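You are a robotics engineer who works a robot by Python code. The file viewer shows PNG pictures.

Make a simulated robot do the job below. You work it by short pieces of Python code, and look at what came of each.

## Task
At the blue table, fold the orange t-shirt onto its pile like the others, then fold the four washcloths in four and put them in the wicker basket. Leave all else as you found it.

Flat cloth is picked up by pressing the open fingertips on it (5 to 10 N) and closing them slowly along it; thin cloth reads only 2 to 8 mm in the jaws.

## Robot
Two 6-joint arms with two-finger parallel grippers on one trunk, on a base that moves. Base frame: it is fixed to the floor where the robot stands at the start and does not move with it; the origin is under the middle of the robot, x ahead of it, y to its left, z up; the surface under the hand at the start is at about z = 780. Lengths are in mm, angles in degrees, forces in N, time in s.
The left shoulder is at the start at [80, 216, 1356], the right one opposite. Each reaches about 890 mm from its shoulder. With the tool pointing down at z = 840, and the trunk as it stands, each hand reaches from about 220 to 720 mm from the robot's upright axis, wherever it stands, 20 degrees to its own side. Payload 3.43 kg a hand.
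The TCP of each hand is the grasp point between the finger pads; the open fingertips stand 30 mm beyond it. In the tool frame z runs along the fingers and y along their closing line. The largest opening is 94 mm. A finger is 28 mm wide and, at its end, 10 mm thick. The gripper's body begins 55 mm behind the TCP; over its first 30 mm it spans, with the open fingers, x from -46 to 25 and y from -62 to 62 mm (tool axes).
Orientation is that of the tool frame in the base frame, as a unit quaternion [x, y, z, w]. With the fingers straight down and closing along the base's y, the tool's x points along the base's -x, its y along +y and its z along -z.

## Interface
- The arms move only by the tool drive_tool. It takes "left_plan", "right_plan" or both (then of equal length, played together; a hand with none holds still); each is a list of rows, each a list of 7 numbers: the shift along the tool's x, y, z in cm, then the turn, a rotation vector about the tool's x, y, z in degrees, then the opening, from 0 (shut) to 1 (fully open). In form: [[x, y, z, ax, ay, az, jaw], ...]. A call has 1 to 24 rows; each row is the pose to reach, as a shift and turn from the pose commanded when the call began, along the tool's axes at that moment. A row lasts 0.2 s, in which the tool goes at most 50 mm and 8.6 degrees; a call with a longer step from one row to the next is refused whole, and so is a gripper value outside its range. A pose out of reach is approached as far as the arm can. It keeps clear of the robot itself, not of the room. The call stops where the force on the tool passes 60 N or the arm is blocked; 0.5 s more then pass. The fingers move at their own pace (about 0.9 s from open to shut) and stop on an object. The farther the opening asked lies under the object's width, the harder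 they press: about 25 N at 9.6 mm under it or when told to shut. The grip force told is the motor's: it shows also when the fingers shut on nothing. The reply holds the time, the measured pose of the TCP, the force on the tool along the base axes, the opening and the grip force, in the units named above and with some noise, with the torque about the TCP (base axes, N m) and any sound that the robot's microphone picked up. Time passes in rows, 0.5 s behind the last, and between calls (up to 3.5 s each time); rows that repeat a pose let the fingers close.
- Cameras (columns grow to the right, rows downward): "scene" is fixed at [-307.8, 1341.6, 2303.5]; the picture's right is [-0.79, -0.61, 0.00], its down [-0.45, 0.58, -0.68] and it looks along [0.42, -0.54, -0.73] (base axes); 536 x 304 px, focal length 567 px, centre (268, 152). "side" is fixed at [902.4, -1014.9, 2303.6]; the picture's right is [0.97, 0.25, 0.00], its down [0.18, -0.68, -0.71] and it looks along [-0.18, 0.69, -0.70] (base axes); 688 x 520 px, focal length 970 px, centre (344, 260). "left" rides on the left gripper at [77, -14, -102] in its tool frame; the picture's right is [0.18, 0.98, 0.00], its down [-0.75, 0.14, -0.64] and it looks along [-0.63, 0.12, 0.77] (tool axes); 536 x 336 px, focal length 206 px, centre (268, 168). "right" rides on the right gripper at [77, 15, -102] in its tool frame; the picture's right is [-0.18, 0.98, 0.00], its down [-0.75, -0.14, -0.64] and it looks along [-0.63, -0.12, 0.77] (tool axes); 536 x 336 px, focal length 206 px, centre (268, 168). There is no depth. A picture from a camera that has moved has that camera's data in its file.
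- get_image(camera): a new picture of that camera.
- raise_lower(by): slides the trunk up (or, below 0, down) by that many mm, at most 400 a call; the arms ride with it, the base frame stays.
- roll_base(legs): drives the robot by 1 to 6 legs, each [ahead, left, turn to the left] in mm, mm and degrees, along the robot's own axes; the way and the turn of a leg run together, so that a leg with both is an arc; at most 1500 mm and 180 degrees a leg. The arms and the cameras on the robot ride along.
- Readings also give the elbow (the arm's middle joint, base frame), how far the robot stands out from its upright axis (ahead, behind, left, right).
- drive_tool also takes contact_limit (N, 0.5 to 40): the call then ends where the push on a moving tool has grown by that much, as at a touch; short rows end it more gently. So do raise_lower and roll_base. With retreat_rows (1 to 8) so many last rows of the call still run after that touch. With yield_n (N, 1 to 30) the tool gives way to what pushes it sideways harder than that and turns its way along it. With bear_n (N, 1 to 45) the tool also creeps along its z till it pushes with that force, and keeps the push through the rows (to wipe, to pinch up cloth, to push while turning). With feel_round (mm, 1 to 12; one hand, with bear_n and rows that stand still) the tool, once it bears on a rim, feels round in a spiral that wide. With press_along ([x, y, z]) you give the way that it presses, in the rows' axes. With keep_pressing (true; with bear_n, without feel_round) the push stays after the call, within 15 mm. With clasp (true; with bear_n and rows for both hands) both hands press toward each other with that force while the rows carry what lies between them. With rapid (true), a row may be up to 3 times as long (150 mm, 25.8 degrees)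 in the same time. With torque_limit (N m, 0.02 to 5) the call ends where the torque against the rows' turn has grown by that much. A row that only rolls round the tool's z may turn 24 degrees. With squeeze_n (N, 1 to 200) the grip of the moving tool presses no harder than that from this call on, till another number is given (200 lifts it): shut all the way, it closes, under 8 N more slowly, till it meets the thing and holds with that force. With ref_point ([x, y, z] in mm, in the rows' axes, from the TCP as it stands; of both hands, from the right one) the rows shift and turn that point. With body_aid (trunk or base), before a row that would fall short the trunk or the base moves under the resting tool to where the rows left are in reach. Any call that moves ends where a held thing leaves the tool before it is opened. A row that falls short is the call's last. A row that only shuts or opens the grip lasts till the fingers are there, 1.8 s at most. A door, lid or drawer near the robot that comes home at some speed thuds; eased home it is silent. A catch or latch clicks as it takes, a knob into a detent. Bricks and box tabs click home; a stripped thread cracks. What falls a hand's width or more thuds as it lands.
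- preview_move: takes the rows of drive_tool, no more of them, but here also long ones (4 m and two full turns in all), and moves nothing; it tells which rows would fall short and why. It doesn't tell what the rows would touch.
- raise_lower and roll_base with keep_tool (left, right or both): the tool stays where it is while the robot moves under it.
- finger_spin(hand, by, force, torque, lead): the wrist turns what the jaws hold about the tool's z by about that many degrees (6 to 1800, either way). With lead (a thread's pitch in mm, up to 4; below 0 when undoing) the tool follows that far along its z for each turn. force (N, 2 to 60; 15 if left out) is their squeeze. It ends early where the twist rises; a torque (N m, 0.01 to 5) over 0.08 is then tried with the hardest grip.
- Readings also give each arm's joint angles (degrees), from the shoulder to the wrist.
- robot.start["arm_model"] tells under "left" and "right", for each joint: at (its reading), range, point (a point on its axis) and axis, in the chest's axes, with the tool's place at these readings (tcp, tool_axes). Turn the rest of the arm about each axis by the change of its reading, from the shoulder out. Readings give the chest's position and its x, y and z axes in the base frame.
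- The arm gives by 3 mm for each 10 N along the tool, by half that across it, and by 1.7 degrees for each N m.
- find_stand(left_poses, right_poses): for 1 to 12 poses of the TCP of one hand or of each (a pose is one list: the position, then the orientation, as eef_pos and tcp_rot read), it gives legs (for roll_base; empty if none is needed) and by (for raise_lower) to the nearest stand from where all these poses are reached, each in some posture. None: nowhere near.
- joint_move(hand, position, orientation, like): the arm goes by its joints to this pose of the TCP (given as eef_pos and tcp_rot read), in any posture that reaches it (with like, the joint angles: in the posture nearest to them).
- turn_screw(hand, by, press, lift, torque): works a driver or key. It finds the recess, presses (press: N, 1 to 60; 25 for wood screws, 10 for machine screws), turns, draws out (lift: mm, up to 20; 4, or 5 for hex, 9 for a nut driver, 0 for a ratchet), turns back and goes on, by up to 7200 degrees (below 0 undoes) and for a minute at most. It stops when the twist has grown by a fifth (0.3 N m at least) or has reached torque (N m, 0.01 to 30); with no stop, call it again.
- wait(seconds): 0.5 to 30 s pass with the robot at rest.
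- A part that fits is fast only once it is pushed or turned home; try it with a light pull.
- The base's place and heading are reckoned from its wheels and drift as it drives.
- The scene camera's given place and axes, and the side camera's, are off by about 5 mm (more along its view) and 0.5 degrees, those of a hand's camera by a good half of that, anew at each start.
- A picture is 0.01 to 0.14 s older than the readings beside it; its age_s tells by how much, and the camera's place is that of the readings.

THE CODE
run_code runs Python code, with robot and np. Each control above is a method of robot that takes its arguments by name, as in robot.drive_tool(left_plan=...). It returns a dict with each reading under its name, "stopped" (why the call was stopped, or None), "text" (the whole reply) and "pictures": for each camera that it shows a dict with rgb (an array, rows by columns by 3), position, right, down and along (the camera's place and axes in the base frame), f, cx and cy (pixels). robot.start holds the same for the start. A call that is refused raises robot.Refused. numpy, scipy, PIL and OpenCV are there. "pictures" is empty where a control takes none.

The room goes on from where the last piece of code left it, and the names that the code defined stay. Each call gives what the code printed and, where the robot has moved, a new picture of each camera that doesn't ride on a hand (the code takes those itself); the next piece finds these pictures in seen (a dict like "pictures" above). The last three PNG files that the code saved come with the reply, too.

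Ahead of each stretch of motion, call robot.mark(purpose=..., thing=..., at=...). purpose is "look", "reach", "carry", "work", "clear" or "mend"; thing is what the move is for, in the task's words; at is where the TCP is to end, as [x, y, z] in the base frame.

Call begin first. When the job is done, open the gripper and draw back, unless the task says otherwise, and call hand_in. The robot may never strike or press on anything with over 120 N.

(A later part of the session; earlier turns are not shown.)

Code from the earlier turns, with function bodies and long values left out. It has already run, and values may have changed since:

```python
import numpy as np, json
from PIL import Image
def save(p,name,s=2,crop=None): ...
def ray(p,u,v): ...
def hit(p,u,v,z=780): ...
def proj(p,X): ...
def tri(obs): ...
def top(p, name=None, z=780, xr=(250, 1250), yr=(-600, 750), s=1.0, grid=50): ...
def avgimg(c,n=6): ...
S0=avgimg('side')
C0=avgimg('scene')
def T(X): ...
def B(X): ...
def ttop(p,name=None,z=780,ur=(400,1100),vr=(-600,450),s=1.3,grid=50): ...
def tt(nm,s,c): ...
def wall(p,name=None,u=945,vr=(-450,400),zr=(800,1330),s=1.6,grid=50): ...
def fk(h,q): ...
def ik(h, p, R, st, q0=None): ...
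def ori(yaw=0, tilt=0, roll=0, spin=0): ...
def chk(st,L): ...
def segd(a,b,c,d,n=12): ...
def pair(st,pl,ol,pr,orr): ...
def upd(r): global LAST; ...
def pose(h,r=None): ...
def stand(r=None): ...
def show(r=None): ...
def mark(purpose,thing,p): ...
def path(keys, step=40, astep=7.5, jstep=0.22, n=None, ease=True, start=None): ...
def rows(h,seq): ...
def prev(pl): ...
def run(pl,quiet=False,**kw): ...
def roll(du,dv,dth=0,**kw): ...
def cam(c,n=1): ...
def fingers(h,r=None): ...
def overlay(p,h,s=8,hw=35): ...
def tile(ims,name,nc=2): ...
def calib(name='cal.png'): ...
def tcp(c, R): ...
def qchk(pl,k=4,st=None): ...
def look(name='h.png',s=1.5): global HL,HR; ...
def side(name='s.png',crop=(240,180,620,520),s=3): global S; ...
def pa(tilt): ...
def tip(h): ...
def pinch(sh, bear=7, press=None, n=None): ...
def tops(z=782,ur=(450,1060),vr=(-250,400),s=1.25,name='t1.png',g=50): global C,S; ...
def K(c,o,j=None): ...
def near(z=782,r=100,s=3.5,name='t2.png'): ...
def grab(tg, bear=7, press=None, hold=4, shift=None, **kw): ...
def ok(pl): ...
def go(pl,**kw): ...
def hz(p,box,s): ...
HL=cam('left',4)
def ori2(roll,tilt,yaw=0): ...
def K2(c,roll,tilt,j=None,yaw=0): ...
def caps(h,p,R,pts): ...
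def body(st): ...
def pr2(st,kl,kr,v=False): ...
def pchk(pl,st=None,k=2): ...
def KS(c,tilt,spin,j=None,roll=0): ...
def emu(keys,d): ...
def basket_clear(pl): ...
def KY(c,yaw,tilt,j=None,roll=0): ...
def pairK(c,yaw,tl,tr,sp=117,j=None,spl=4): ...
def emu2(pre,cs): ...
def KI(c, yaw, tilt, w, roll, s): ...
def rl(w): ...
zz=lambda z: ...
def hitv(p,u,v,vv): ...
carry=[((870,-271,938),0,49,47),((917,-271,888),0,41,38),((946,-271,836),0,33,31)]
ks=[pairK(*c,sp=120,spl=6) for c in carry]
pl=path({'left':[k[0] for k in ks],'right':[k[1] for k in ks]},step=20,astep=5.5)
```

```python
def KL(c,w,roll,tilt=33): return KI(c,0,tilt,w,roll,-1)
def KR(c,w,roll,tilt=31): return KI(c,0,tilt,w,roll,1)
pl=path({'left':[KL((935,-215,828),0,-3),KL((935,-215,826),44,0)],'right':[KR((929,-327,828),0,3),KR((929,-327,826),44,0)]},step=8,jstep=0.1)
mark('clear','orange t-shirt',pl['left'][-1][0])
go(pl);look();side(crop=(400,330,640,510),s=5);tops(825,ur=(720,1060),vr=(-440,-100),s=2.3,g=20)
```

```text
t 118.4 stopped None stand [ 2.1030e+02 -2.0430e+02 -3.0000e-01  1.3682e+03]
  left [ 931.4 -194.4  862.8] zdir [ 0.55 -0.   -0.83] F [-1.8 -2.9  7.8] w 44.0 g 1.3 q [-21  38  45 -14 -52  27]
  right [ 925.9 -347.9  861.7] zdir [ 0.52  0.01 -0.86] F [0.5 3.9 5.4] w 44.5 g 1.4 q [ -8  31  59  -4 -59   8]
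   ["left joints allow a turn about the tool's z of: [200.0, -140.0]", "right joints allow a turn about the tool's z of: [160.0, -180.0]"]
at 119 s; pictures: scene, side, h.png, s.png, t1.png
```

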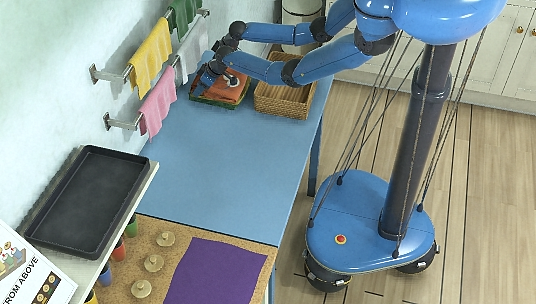

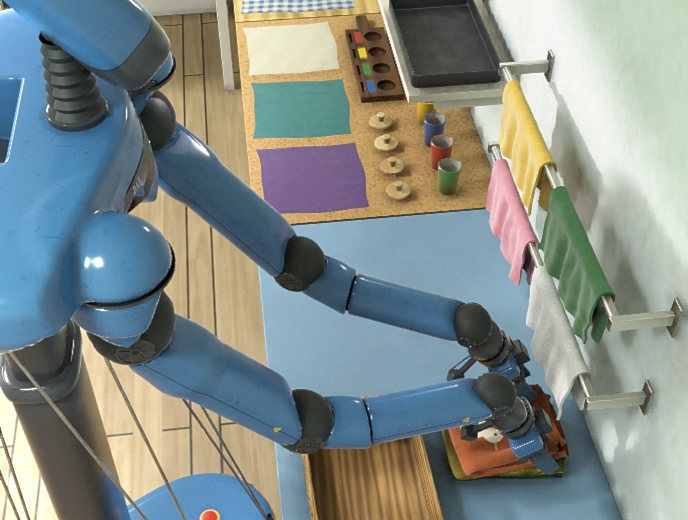

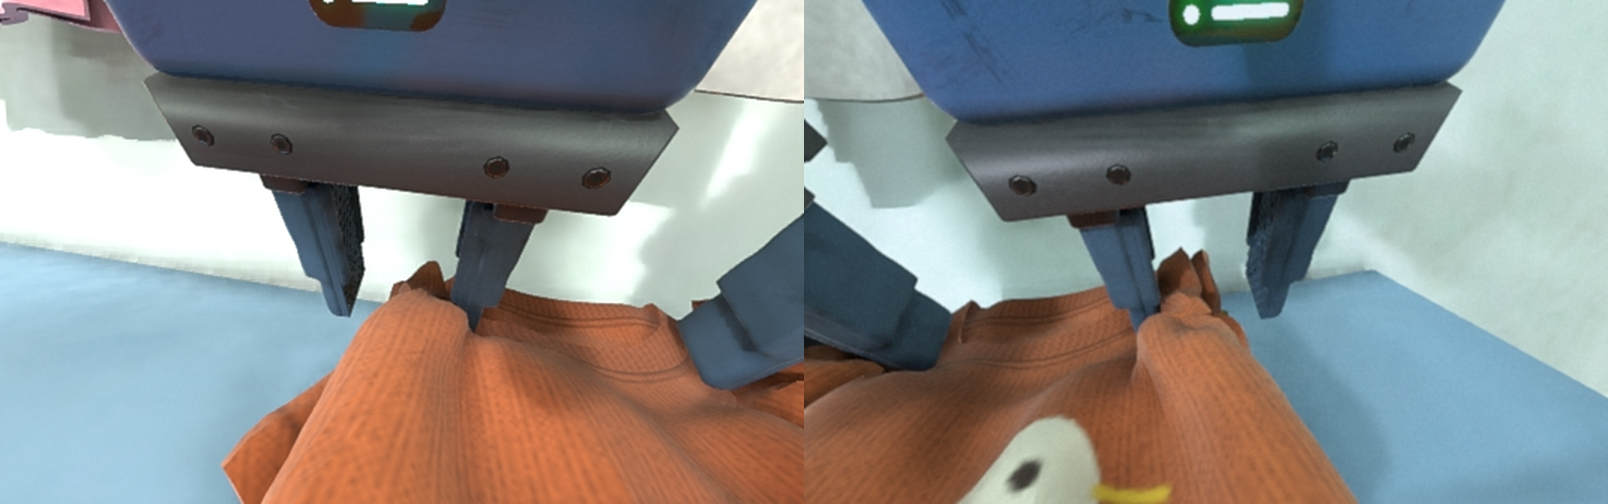

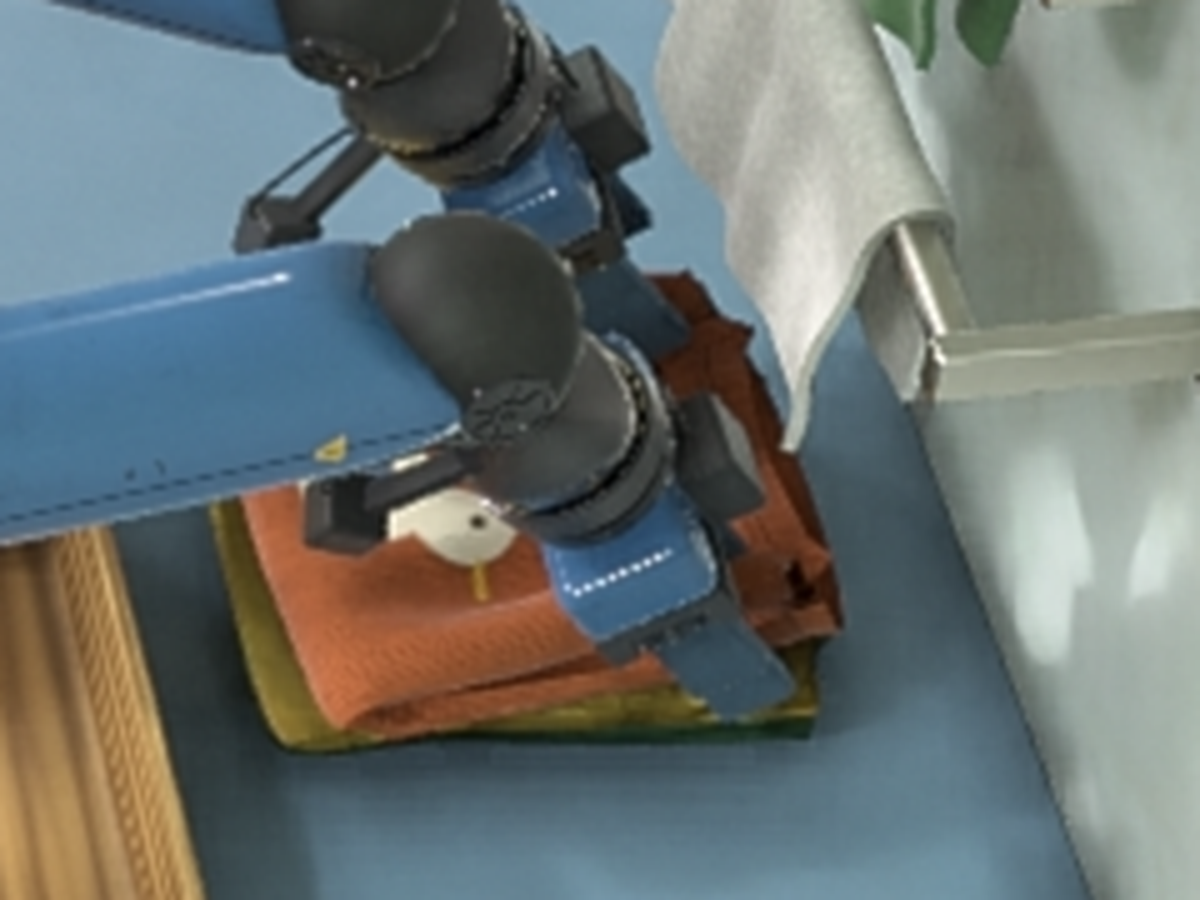

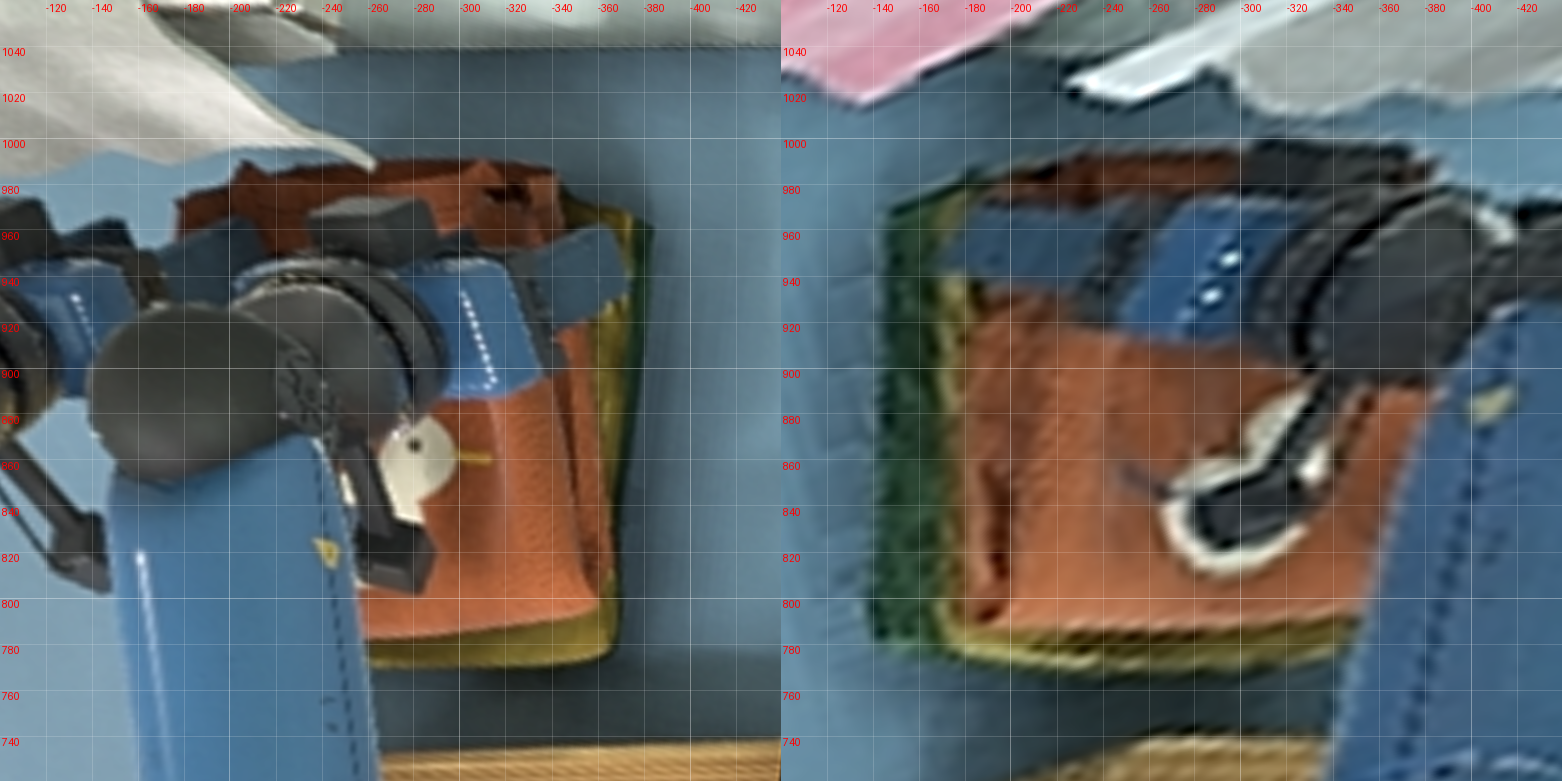

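```python
pl=path({'left':[KL((937,-213,835),44,0),KL((938,-172,834),44,0),KL((905,-155,875),44,0,38),KL((840,-130,930),44,0,50)],
         'right':[KR((934,-329,835),44,0),KR((936,-370,834),44,0),KR((905,-385,875),44,0,38),KR((840,-385,930),44,0,50)]},step=16)
mark('clear','orange t-shirt',pl['left'][-1][0])
go(pl);look();side(crop=(400,330,640,510),s=5);tops(835,ur=(720,1060),vr=(-440,-100),s=2.3,g=20)
```

```text
t 122.1 stopped None stand [ 2.1270e+02 -2.0470e+02 -2.0000e-01  1.3682e+03]
  left [ 827.1 -107.4  957.3] zdir [ 0.76  0.   -0.65] F [-2.  -0.3 -0.8] w 43.7 g 0.0 q [-17   8 103 -15 -63  18]
  right [ 826.3 -407.3  957. ] zdir [ 0.76 -0.01 -0.65] F [-0.3 -1.8  1. ] w 44.0 g 0.1 q [ -2   5 106  -2 -61   2]
   ["left joints allow a turn about the tool's z of: [190.0, -150.0]", "right joints allow a turn about the tool's z of: [170.0, -170.0]"]
at 122 s; pictures: scene, side, h.png, s.png, t1.png
```

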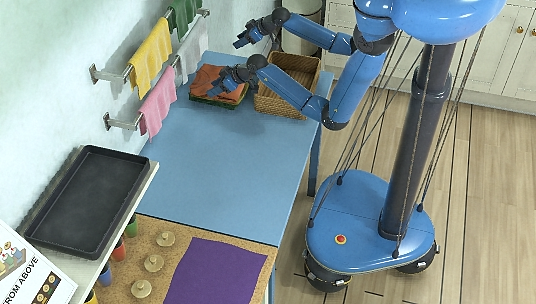

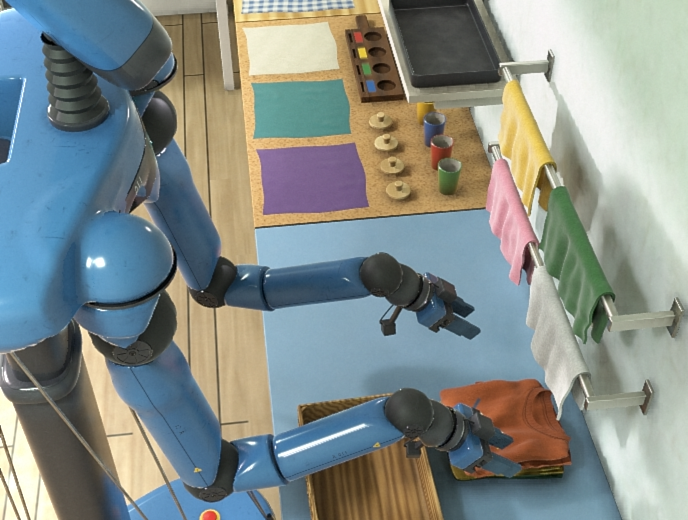

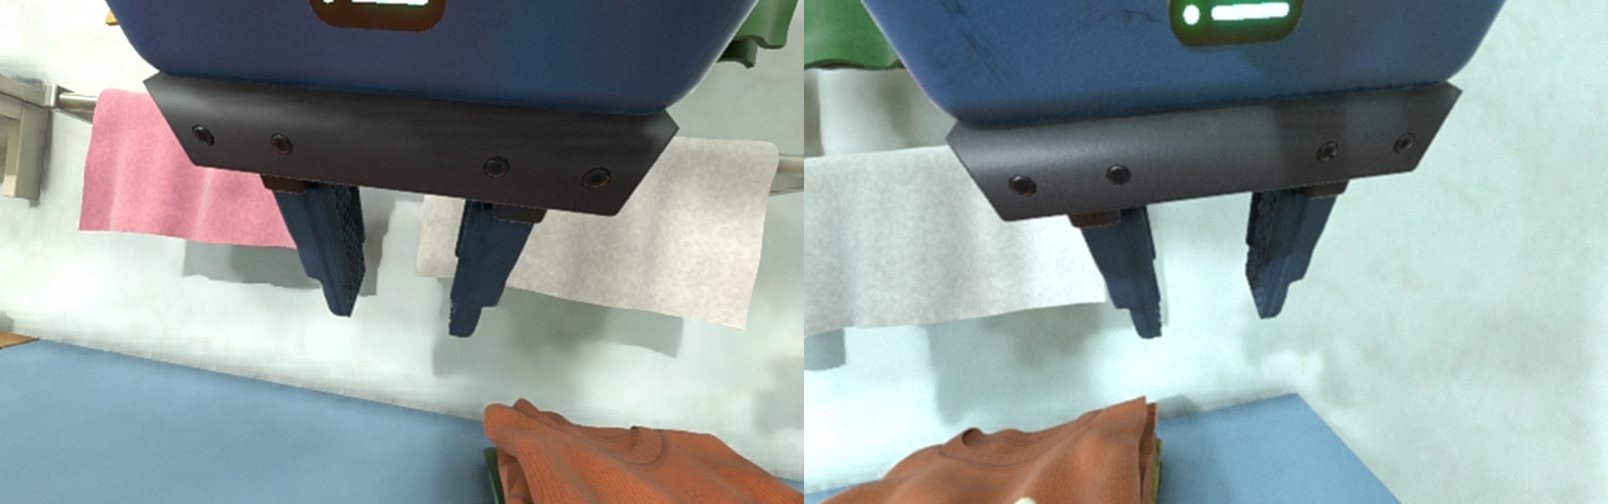

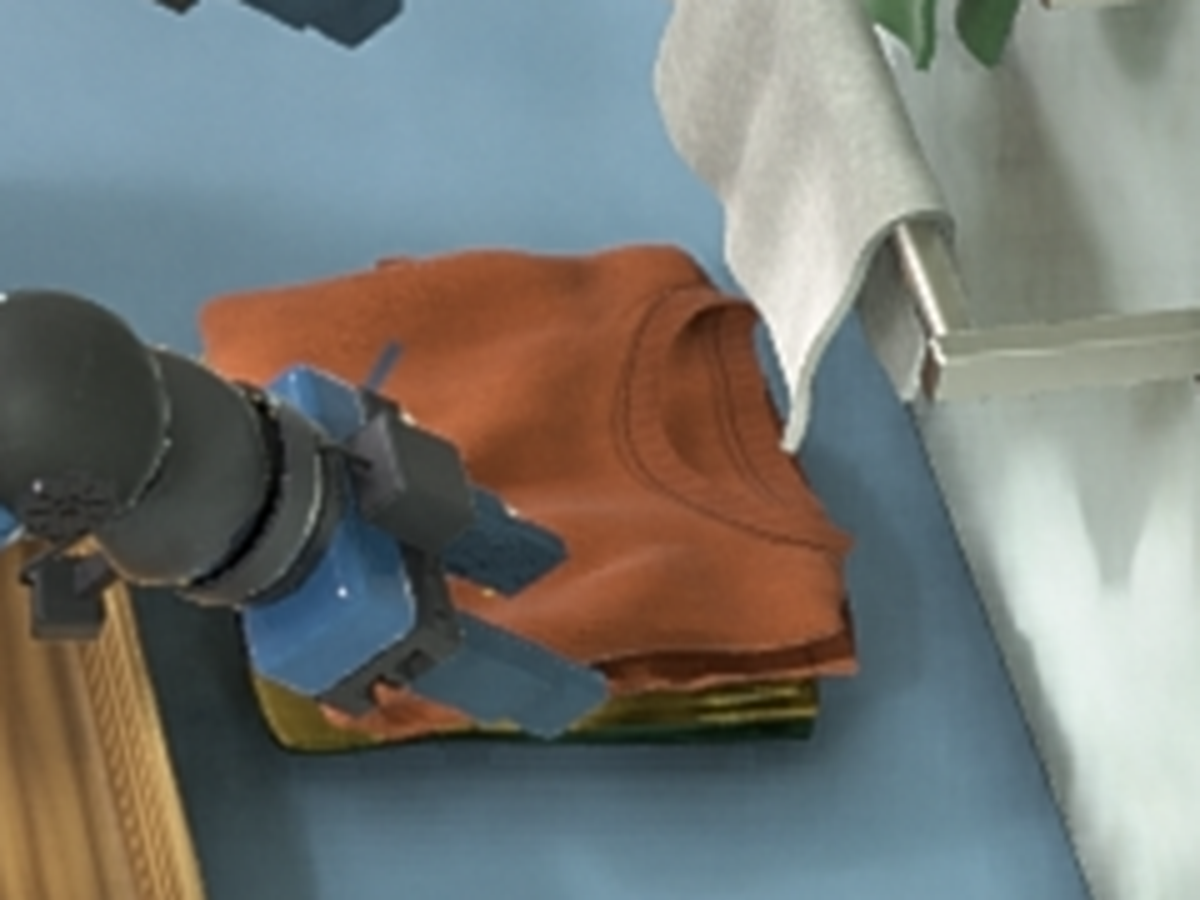

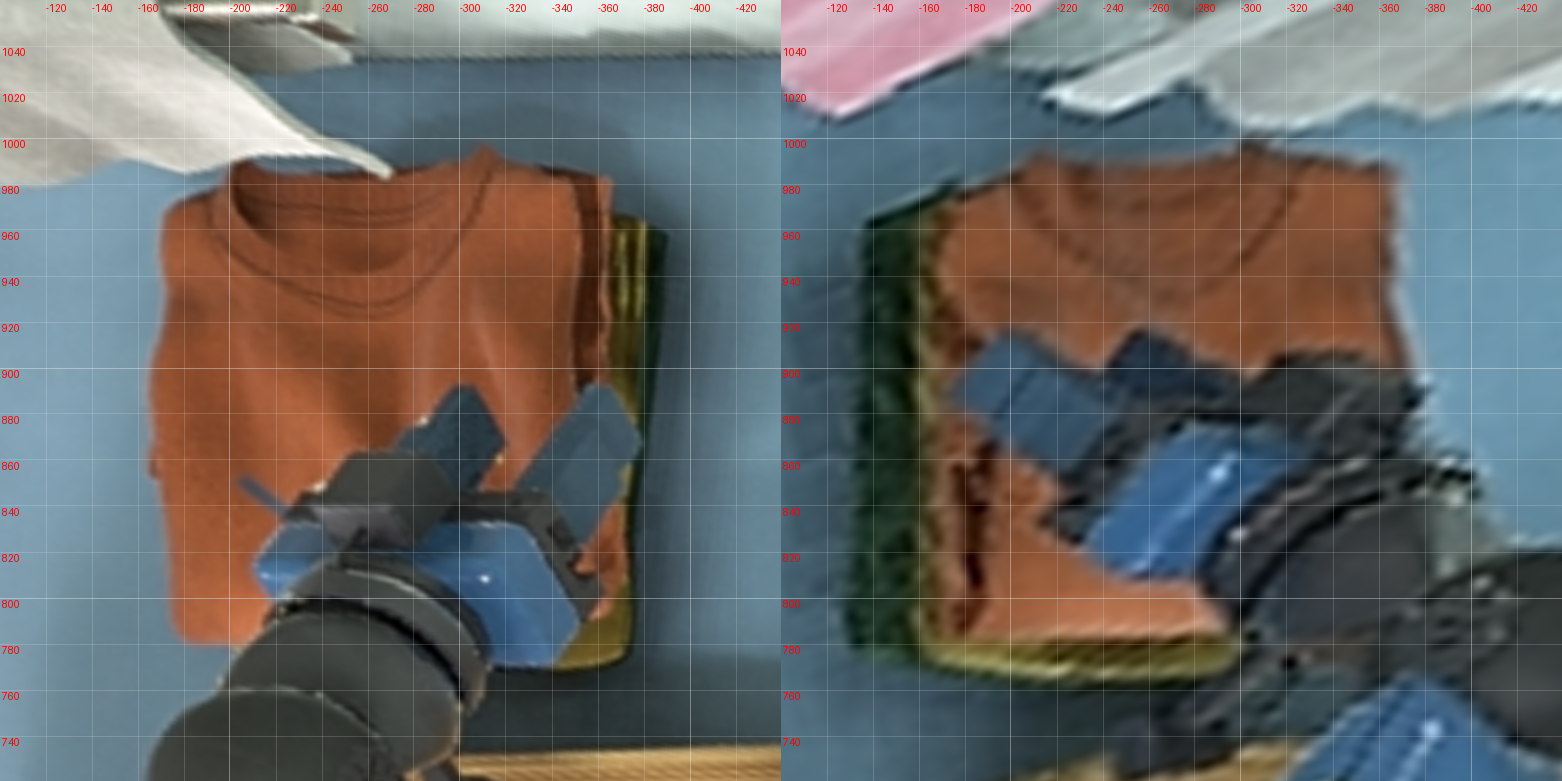

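```python
def hp(p,x,y,s=1.5,x0=0): return (p,536-(x-x0)/s,336-y/s)
def t3(nm,obs):
    X,e=tri(obs);print(nm,T(X).round(),[x.tolist() for x in e]);return T(X)
t3('white BR',[hp(HL,748,327),hp(HR,1106,302,x0=804),(S,400+793/5,330+452/5)])
t3('white BL',[hp(HL,417,275),(C0,80+832/8,672/8)])
t3('pink BL',[hp(HL,80,230),(C0,80+565/8,1143/8)])
t3('pink BR',[(S0,470+168/3.5,30+890/3.5),(C0,80+775/8,795/8)])
t3('shelf',[(S0,812/2,197/2),(C0,478/3,487/3)])
t3('yellow BR',[(S0,470+208/3.5,30+648/3.5),(C0,80+738/8,420/8)])
print('yellow BL',[T(hit(C0,80+485/8,800/8,z)).round() for z in (1140,1150,1160)])
print('green BL',[T(hit(C0,80+798/8,338/8,z)).round() for z in (1140,1150,1160)])
print('green BR',[T(hit(S0,470+402/3.5,30+1098/3.5,z)).round() for z in (1140,1150,1160)])
HL=cam('left',4);HR=cam('right',4)
tile([wall(HL,None,945,(-420,260),(880,1300),1.2),wall(HR,None,945,(-420,260),(880,1300),1.2)],'t1.png')
```

```text
white BR [ 947. -342.  937.] [[4.5, -1.8], [-1.2, 3.8], [-1.6, 0.9]]
white BL [ 960. -106.  941.] [[0.4, -0.3], [0.0, -0.2]]
pink BL [951. 208. 940.] [[-0.8, 0.4], [0.2, 0.3]]
pink BR [956. -21. 940.] [[-1.4, 0.6], [-0.7, -0.4]]
shelf [ 806.  403. 1095.] [[2.1, -1.1], [1.6, 0.6]]
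yellow BR [ 950.  -36. 1137.] [[0.2, -0.1], [0.1, 0.0]]
yellow BL [array([ 949.,  216., 1140.]), array([ 942.,  226., 1150.]), array([ 936.,  236., 1160.])]
green BL [array([ 947.,  -93., 1140.]), array([ 941.,  -81., 1150.]), array([ 934.,  -68., 1160.])]
green BR [array([ 959., -342., 1140.]), array([ 955., -350., 1150.]), array([ 951., -358., 1160.])]
at 122 s; pictures: t1.png
```

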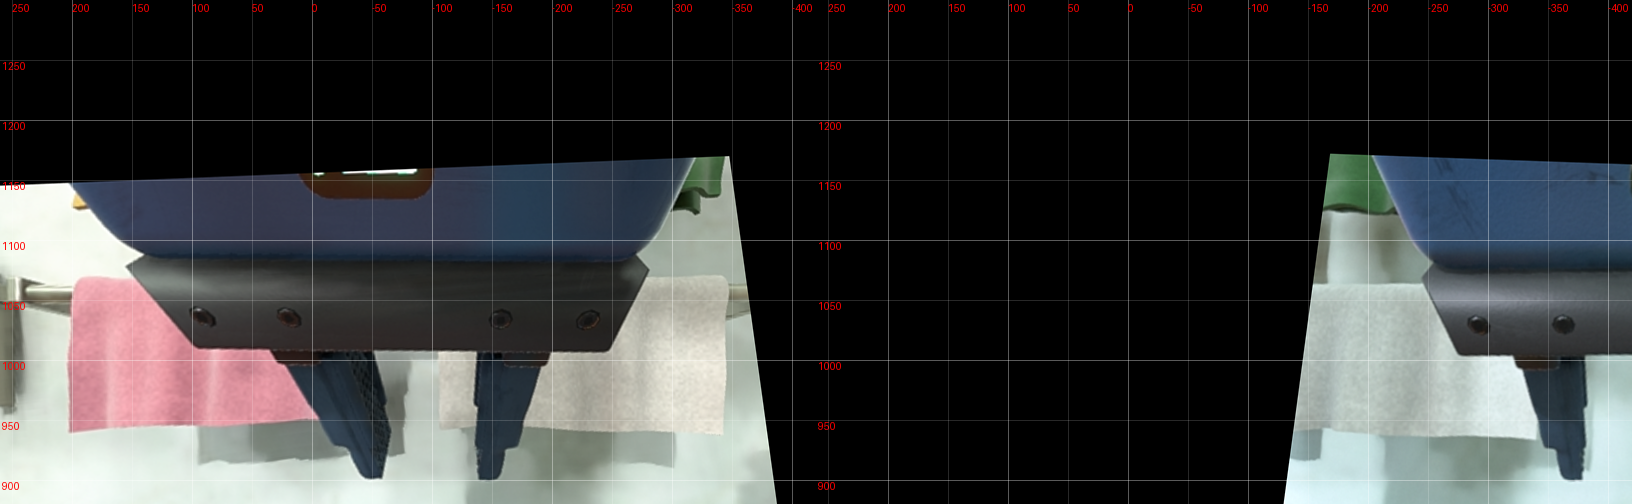

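```python
def KW(c,tilt,roll,j=None,yaw=0):
    R=ori(yaw,tilt,roll);return (np.array(c,float)-R@np.array([0,0,30.]),R,j)
def two(u,vc,z,tilt,ro,j=None,hw=100): return KW((u,vc+hw,z),tilt,-ro,j),KW((u,vc-hw,z),tilt,ro,j)
for s in [(212,-55,0,1368),(212,-55,0,1330),(212,-70,0,1345)]:
    print(s)
    for nm,k in [('white',two(954,-224,953,80,50)),('pink',two(954,93,953,80,50)),('green',two(955,-219,1148,85,50)),('yellow',two(952,87,1148,85,50)),
                 ('up',two(830,-224,1125,60,50)),('away',two(690,-200,1125,50,50)),('hang',two(600,70,1030,35,50)),('mid',two(730,70,900,15,50)),('end',two(615,70,800,5,50))]:
        print('  ',nm,pr2(s,*k))
    park=KW((640,380,950),30,-20)
    for nm,k in [('scoop',K2((662,185,783),-4,20)),('apex',K2((662,70,880),20,15)),('end2',K2((662,-30,800),45,15)),('pick',K2((662,-45,783),6,0)),('bask',K2((610,-460,800),0,0))]:
        print('  ',nm,pr2(s,park,k))
```

```text
(212, -55, 0, 1368)
   white {'e': (0, 1), 'd': (183, 6, 6), 'body': 117, 'ql': [-11, 31, 47, 94, -39, -92], 'qr': [24, 50, 12, 91, -73, -110]}
   pink {'e': (0, 0), 'd': (183, 6, 6), 'body': 118, 'ql': [22, 42, 27, 90, -72, -102], 'qr': [-9, 30, 49, 92, -41, -91]}
   green {'e': (0, 0), 'd': (183, 6, 6), 'body': 117, 'ql': [-11, 30, 82, 61, -46, -50], 'qr': [24, 37, 71, 82, -76, -67]}
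   yellow {'e': (0, 0), 'd': (183, 6, 6), 'body': 118, 'ql': [22, 35, 74, 81, -74, -65], 'qr': [-9, 29, 84, 62, -48, -51]}
   up {'e': (0, 0), 'd': (183, 6, 6), 'body': 106, 'ql': [-14, 18, 110, 41, -68, -9], 'qr': [30, 25, 99, 71, -95, -32]}
   away {'e': (0, 0), 'd': (183, 6, 6), 'body': 89, 'ql': [-16, 3, 136, 37, -82, 7], 'qr': [37, 11, 125, 75, -110, -15]}
   hang {'e': (12, 0), 'd': (183, 6, 6), 'body': 106, 'ql': [40, -6, 130, 69, -115, -19], 'qr': [-15, -14, 138, 41, -80, 8]}
   mid {'e': (0, 0), 'd': (183, 6, 6), 'body': 98, 'ql': [25, 14, 86, 53, -107, -19], 'qr': [-9, 8, 95, 48, -82, 4]}
   end {'e': (0, 0), 'd': (183, 6, 6), 'body': 104, 'ql': [31, 2, 85, 46, -108, -28], 'qr': [-11, -6, 93, 50, -76, 1]}
   scoop {'e': (0, 0), 'd': (123, 3, 1), 'body': 33, 'ql': [52, 8, 112, 39, -113, -39], 'qr': [-57, 39, 39, -20, -71, 62]}
   apex {'e': (0, 0), 'd': (212, 0, 5), 'body': 50, 'ql': [52, 8, 112, 39, -113, -39], 'qr': [-39, 11, 100, 5, -86, 43]}
   end2 {'e': (0, 0), 'd': (331, 0, 0), 'body': 101, 'ql': [52, 8, 112, 39, -113, -39], 'qr': [-14, -3, 93, 42, -65, 10]}
   pick {'e': (0, 0), 'd': (300, 0, 5), 'body': 68, 'ql': [52, 8, 112, 39, -113, -39], 'qr': [-29, 10, 86, 5, -93, 29]}
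   bask {'e': (0, 0), 'd': (331, 0, 0), 'body': 116, 'ql': [52, 8, 112, 39, -113, -39], 'qr': [31, 2, 99, 0, -102, -31]}
(212, -55, 0, 1330)
   white {'e': (0, 0), 'd': (183, 6, 6), 'body': 112, 'ql': [-11, 29, 58, 83, -39, -79], 'qr': [24, 39, 40, 86, -74, -91]}
   pink {'e': (0, 0), 'd': (183, 6, 6), 'body': 112, 'ql': [22, 37, 45, 86, -72, -89], 'qr': [-9, 28, 59, 83, -41, -78]}
   green {'e': (0, 0), 'd': (183, 6, 6), 'body': 112, 'ql': [-11, 32, 86, 57, -49, -44], 'qr': [24, 39, 75, 81, -77, -61]}
   yellow {'e': (0, 0), 'd': (183, 6, 6), 'body': 112, 'ql': [22, 37, 78, 79, -75, -59], 'qr': [-9, 31, 88, 58, -51, -44]}
   up {'e': (0, 0), 'd': (183, 6, 6), 'body': 106, 'ql': [-14, 21, 113, 39, -73, -5], 'qr': [30, 28, 102, 72, -97, -27]}
   away {'e': (0, 0), 'd': (183, 6, 6), 'body': 85, 'ql': [-16, 8, 138, 37, -88, 11], 'qr': [37, 15, 128, 78, -112, -7]}
   hang {'e': (21, 0), 'd': (183, 6, 6), 'body': 104, 'ql': [40, -4, 134, 72, -115, -12], 'qr': [-15, -11, 143, 40, -87, 14]}
   mid {'e': (0, 0), 'd': (183, 6, 6), 'body': 96, 'ql': [25, 15, 92, 55, -111, -14], 'qr': [-9, 9, 100, 47, -86, 8]}
   end {'e': (0, 0), 'd': (183, 6, 6), 'body': 102, 'ql': [31, 1, 92, 48, -113, -22], 'qr': [-11, -6, 100, 49, -81, 6]}
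   scoop {'e': (9, 0), 'd': (123, 3, 1), 'body': 25, 'ql': [52, 10, 116, 41, -115, -35], 'qr': [-57, 36, 51, -19, -80, 59]}
   apex {'e': (9, 0), 'd': (211, 0, 5), 'body': 43, 'ql': [52, 10, 116, 41, -115, -35], 'qr': [-39, 13, 104, 5, -93, 43]}
   end2 {'e': (9, 0), 'd': (331, 0, 0), 'body': 99, 'ql': [52, 10, 116, 41, -115, -35], 'qr': [-14, -4, 100, 40, -70, 15]}
   pick {'e': (9, 0), 'd': (295, 0, 5), 'body': 64, 'ql': [52, 10, 116, 41, -115, -35], 'qr': [-29, 11, 92, 5, -100, 30]}
   bask {'e': (9, 0), 'd': (331, 0, 0), 'body': 112, 'ql': [52, 10, 116, 41, -115, -35], 'qr': [31, 3, 105, 0, -108, -31]}
(212, -70, 0, 1345)
   white {'e': (0, 0), 'd': (183, 6, 6), 'body': 114, 'ql': [-10, 29, 55, 87, -40, -83], 'qr': [23, 39, 38, 87, -72, -94]}
   pink {'e': (0, 0), 'd': (183, 6, 6), 'body': 114, 'ql': [24, 40, 35, 87, -73, -95], 'qr': [-11, 29, 55, 87, -39, -84]}
   green {'e': (0, 0), 'd': (183, 6, 6), 'body': 114, 'ql': [-9, 31, 85, 59, -49, -47], 'qr': [23, 37, 75, 80, -75, -63]}
   yellow {'e': (0, 0), 'd': (183, 6, 6), 'body': 114, 'ql': [23, 37, 75, 81, -76, -63], 'qr': [-10, 31, 86, 58, -49, -46]}
   up {'e': (0, 0), 'd': (183, 6, 6), 'body': 109, 'ql': [-12, 20, 112, 41, -72, -7], 'qr': [28, 25, 103, 70, -96, -28]}
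   away {'e': (0, 0), 'd': (183, 6, 6), 'body': 89, 'ql': [-13, 6, 138, 39, -87, 8], 'qr': [35, 12, 129, 75, -110, -9]}
   hang {'e': (23, 0), 'd': (183, 6, 6), 'body': 100, 'ql': [42, -4, 131, 71, -115, -16], 'qr': [-19, -11, 140, 38, -82, 14]}
   mid {'e': (0, 0), 'd': (183, 6, 6), 'body': 94, 'ql': [27, 15, 89, 54, -110, -17], 'qr': [-11, 9, 98, 47, -83, 8]}
   end {'e': (0, 0), 'd': (183, 6, 6), 'body': 101, 'ql': [33, 3, 88, 46, -112, -26], 'qr': [-14, -6, 97, 49, -77, 6]}
   scoop {'e': (3, 0), 'd': (123, 3, 1), 'body': 27, 'ql': [53, 11, 112, 40, -115, -38], 'qr': [-58, 41, 40, -20, -74, 62]}
   apex {'e': (3, 0), 'd': (204, 0, 5), 'body': 40, 'ql': [53, 11, 112, 40, -115, -38], 'qr': [-41, 13, 101, 5, -90, 44]}
   end2 {'e': (3, 0), 'd': (331, 0, 0), 'body': 98, 'ql': [53, 11, 112, 40, -115, -38], 'qr': [-16, -3, 97, 40, -67, 15]}
   pick {'e': (3, 0), 'd': (291, 0, 5), 'body': 61, 'ql': [53, 11, 112, 40, -115, -38], 'qr': [-30, 12, 88, 5, -97, 31]}
   bask {'e': (3, 0), 'd': (331, 0, 0), 'body': 113, 'ql': [53, 11, 112, 40, -115, -38], 'qr': [29, 2, 104, 0, -106, -29]}
at 122 s; pictures: none, as the robot has not moved
```

```python
def back(k,d): return (k[0]-k[1][:,2]*d,k[1],k[2])
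gL=KW((958,-130,953),82,-50,56);gR=KW((948,-318,951),82,50,56)
pl=path({'left':[KW((870,-95,945),68,-28,52),back(gL,55)],'right':[KW((865,-392,945),68,28,52),back(gR,55)]},step=30)
pchk(pl,k=3)
mark('reach','white washcloth',gL[0])
go(pl);look(s=2);side(crop=(400,250,688,520),s=4)
```

```text
0 [ 827. -104.  956.] [ 827. -407.  956.] {'e': (0, 0), 'd': (190, 3, 3), 'body': 88, 'ql': [-15, 6, 103, -10, -58, 14], 'qr': [0, 4, 106, 4, -58, -2]}
3 [836. -89. 955.] [ 833. -407.  955.] {'e': (0, 0), 'd': (247, 3, 3), 'body': 99, 'ql': [-5, 3, 101, 21, -43, -13], 'qr': [8, 3, 100, 35, -49, -29]}
6 [862. -74. 956.] [ 856. -401.  956.] {'e': (0, 0), 'd': (269, 6, 6), 'body': 116, 'ql': [6, 9, 85, 68, -46, -61], 'qr': [14, 10, 84, 71, -55, -66]}
9 [904. -65. 961.] [ 894. -383.  959.] {'e': (0, 0), 'd': (255, 6, 6), 'body': 120, 'ql': [10, 23, 61, 88, -60, -88], 'qr': [14, 23, 61, 87, -64, -88]}
t 125.0 stopped None stand [ 2.1220e+02 -2.0450e+02 -2.0000e-01  1.3682e+03]
  left [903.4 -64.8 959.8] zdir [ 0.64 -0.77 -0.08] F [-3.1 -1.  -1.5] w 55.7 g 0.1 q [ 10  23  61  88 -60 -88]
  right [ 893.8 -382.5  959. ] zdir [ 0.64  0.77 -0.09] F [-2.6 -3.5  0.3] w 57.1 g 0.0 q [ 14  23  61  87 -64 -88]
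   ["left joints allow a turn about the tool's z of: [80.0, -260.0]", "right joints allow a turn about the tool's z of: [260.0, -80.0]"]
at 125 s; pictures: scene, side, s.png
```

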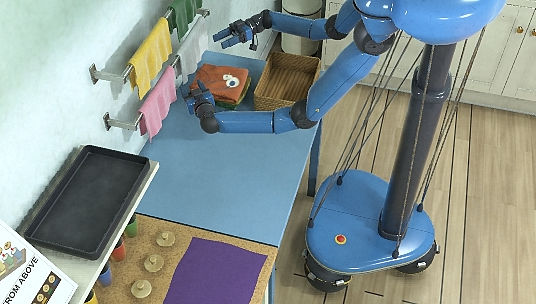

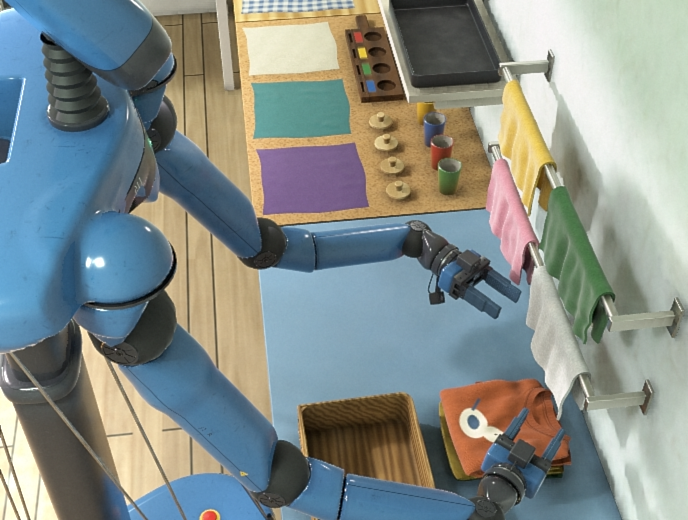

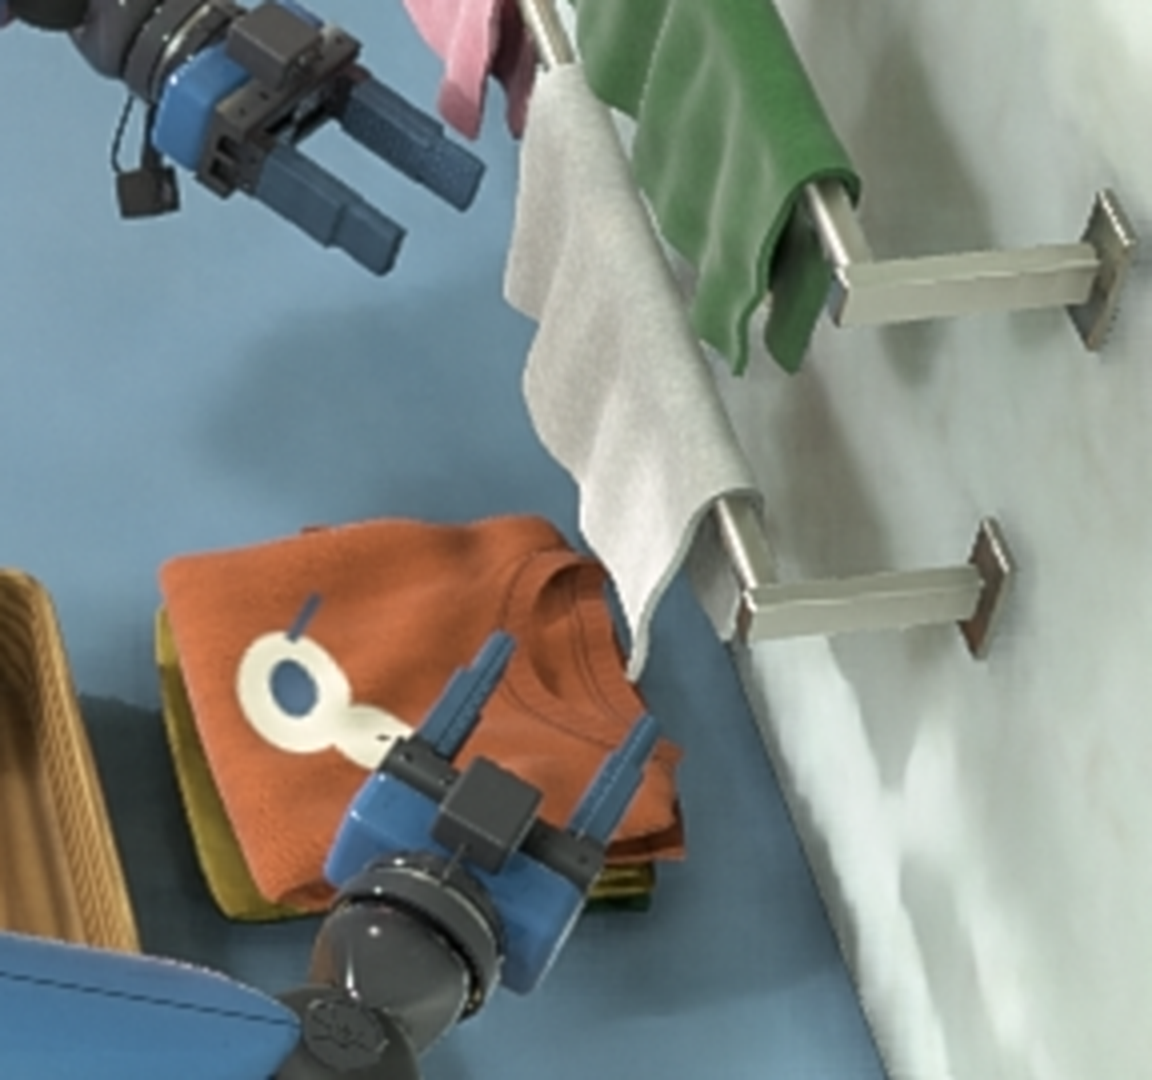

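```python
HL0,HR0=HL,HR
def look2(box=(150,110,400,336),s=3.2,name='h.png'):
    global HL,HR,BOX
    HL=cam('left',3);HR=cam('right',3);BOX=(box,s)
    tile([Image.fromarray(np.asarray(p['rgb'])[::-1,::-1].copy()).crop(box).resize((int((box[2]-box[0])*s),int((box[3]-box[1])*s)),Image.LANCZOS) for p in (HL,HR)],name)
def hq(x,y):
    box,s=BOX;W=int((box[2]-box[0])*s);p=HL if x<W else HR;x=x%W
    return (p,536-(box[0]+x/s),336-(box[1]+y/s))
look2()
save(cam('scene',4),'b.png',9,(150,0,270,125))
```

```text
at 125 s; pictures: h.png, b.png
```

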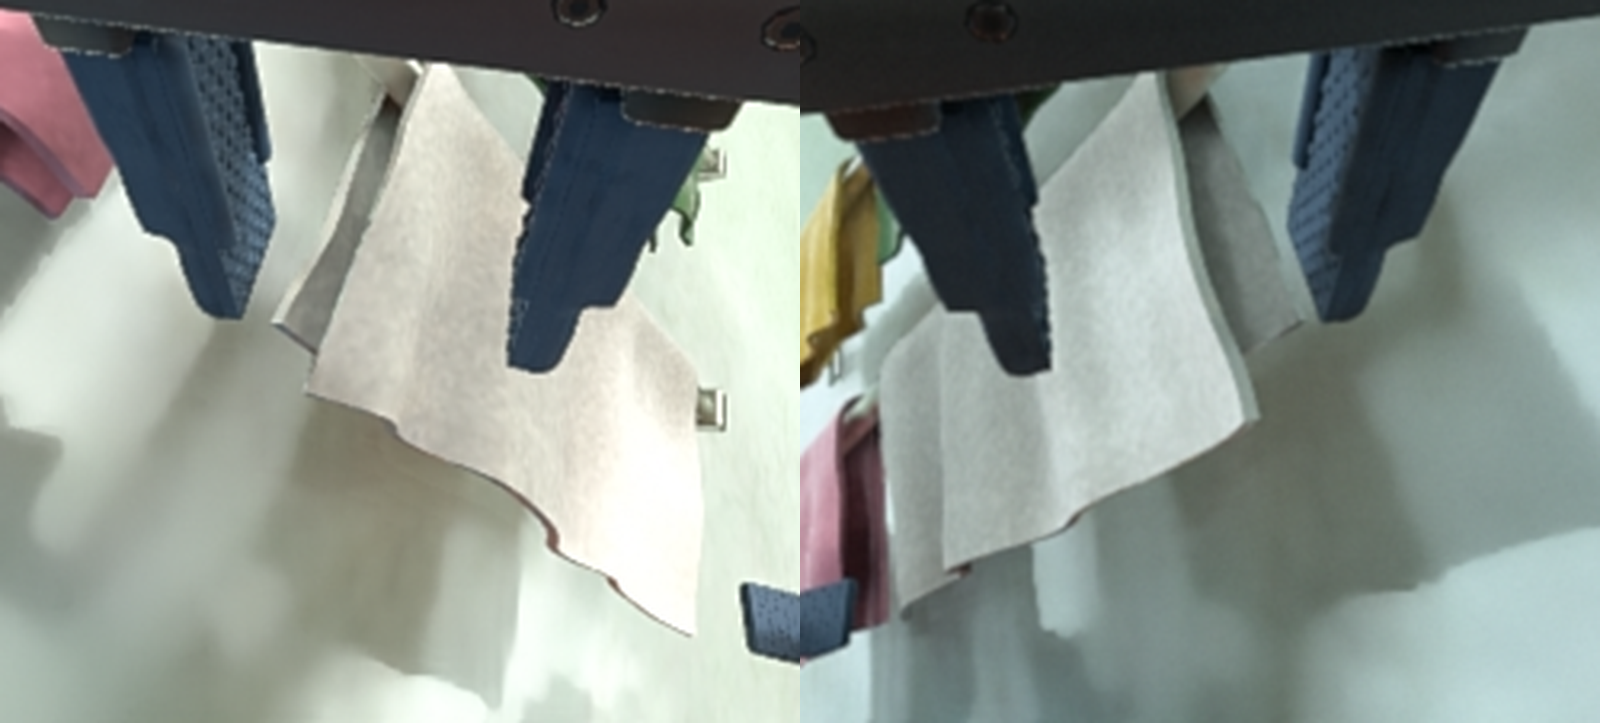

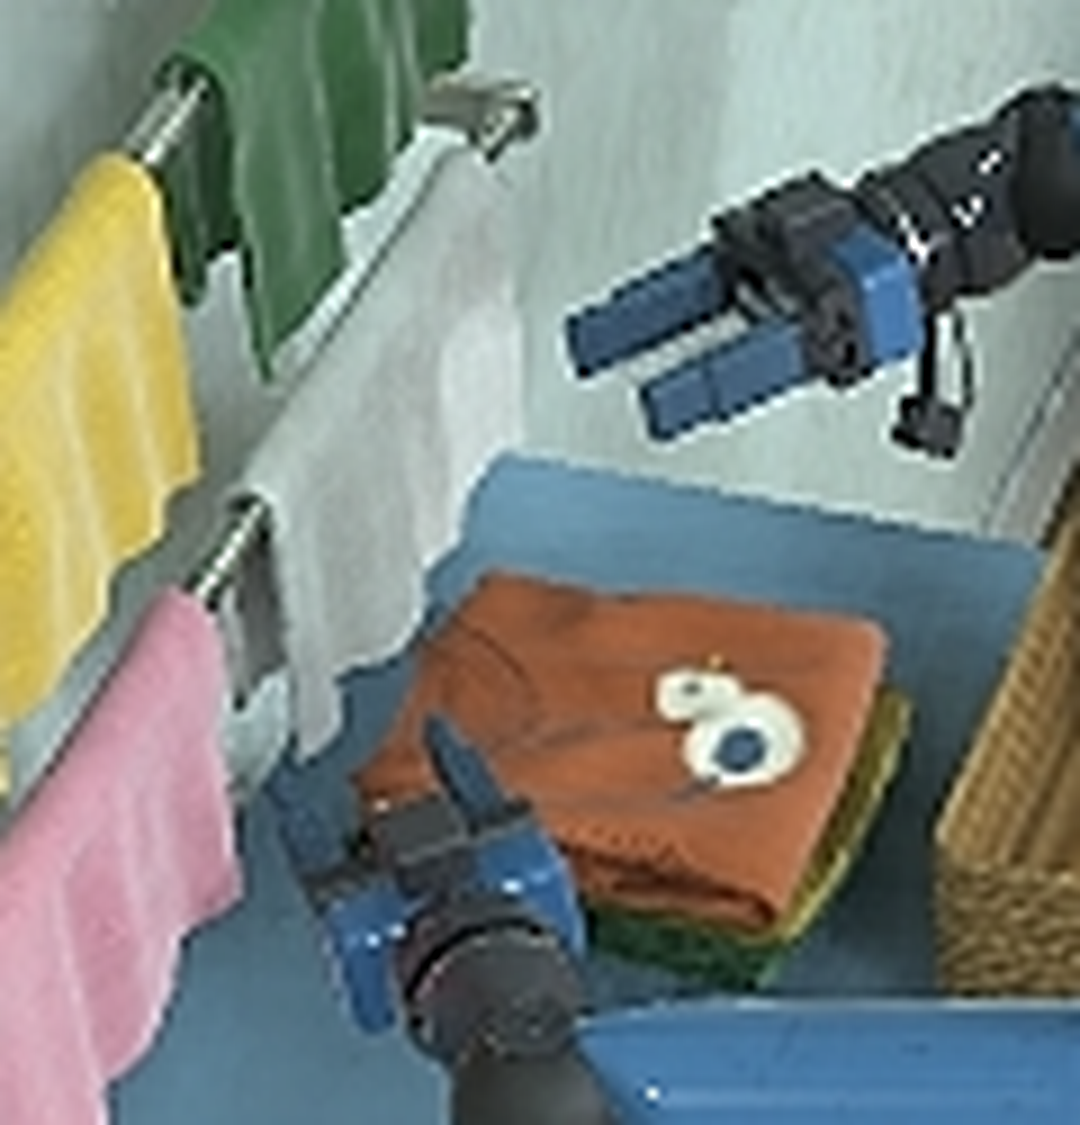

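```python
t3('BL front',[hq(308,392),hq(905,612),(C0,150+302/9,762/9)])
t3('BR front',[hq(690,635),hq(1252,420),(S,400+633/4,250+680/4)])
t3('BL back',[hq(275,322),(C0,150+240/9,705/9)])
def hitu(p,u,v,uu):
    d=T(ray(p,u,v));o=T(p['position']);return o+d*(uu-o[0])/d[0]
print('BR back',[hitv(*hq(1305,320),v).round() for v in(-335,-345)])
t3('duck wing',[(S,400+294/4,250+688/4),(C0,150+742/9,748/9)])
t3('duck eye',[(S,400+383/4,250+738/4),(C0,150+692/9,688/9)])
t3('tail',[(S,400+318/4,250+595/4),(C0,150+678/9,800/9)])
```

```text
BL front [ 958. -104.  940.] [[2.4, 0.2], [-0.8, 0.9], [0.7, 0.0]]
BR front [ 949. -339.  935.] [[1.4, -0.4], [0.7, 2.0], [-0.8, 0.5]]
BL back [ 985. -105.  963.] [[0.6, -0.1], [0.2, -0.1]]
BR back [array([ 999., -335.,  968.]), array([ 983., -345.,  961.])]
duck wing [ 827. -264.  848.] [[0.6, -0.2], [0.3, 0.1]]
duck eye [ 861. -296.  849.] [[0.8, -0.3], [0.4, 0.1]]
tail [ 845. -219.  853.] [[-1.3, 0.5], [-0.6, -0.2]]
at 125 s; pictures: none, as the robot has not moved
```

```python
gL=KW((958,-127,952),82,-50,56);gR=KW((949,-316,948),82,50,56)
pl=path({'left':[gL],'right':[gR]},step=16)
cl=path({'left':[(gL[0],gL[1],0)],'right':[(gR[0],gR[1],0)]},n=1,start={h:pl[h][-1] for h in pl})
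mark('reach','white washcloth',gL[0])
for h in pl: pl[h]+=[pl[h][-1]]+cl[h]
go(pl);look2()
```

```text
t 127.9 stopped None stand [ 2.1230e+02 -2.0450e+02 -2.0000e-01  1.3682e+03]
  left [ 938.7 -103.5  954.5] zdir [ 0.64 -0.76 -0.09] F [-3.9 -0.8 -0.3] w 3.9 g 25.1 q [  5  30  49  92 -54 -94]
  right [ 930.3 -339.4  950.4] zdir [ 0.64  0.77 -0.09] F [-4.7 -3.   0.5] w 3.1 g 24.9 q [  8  30  48  91 -58 -95]
   ["left joints allow a turn about the tool's z of: [70.0, -260.0]", "right joints allow a turn about the tool's z of: [260.0, -70.0]"]
at 129 s; pictures: scene, side, h.png
```

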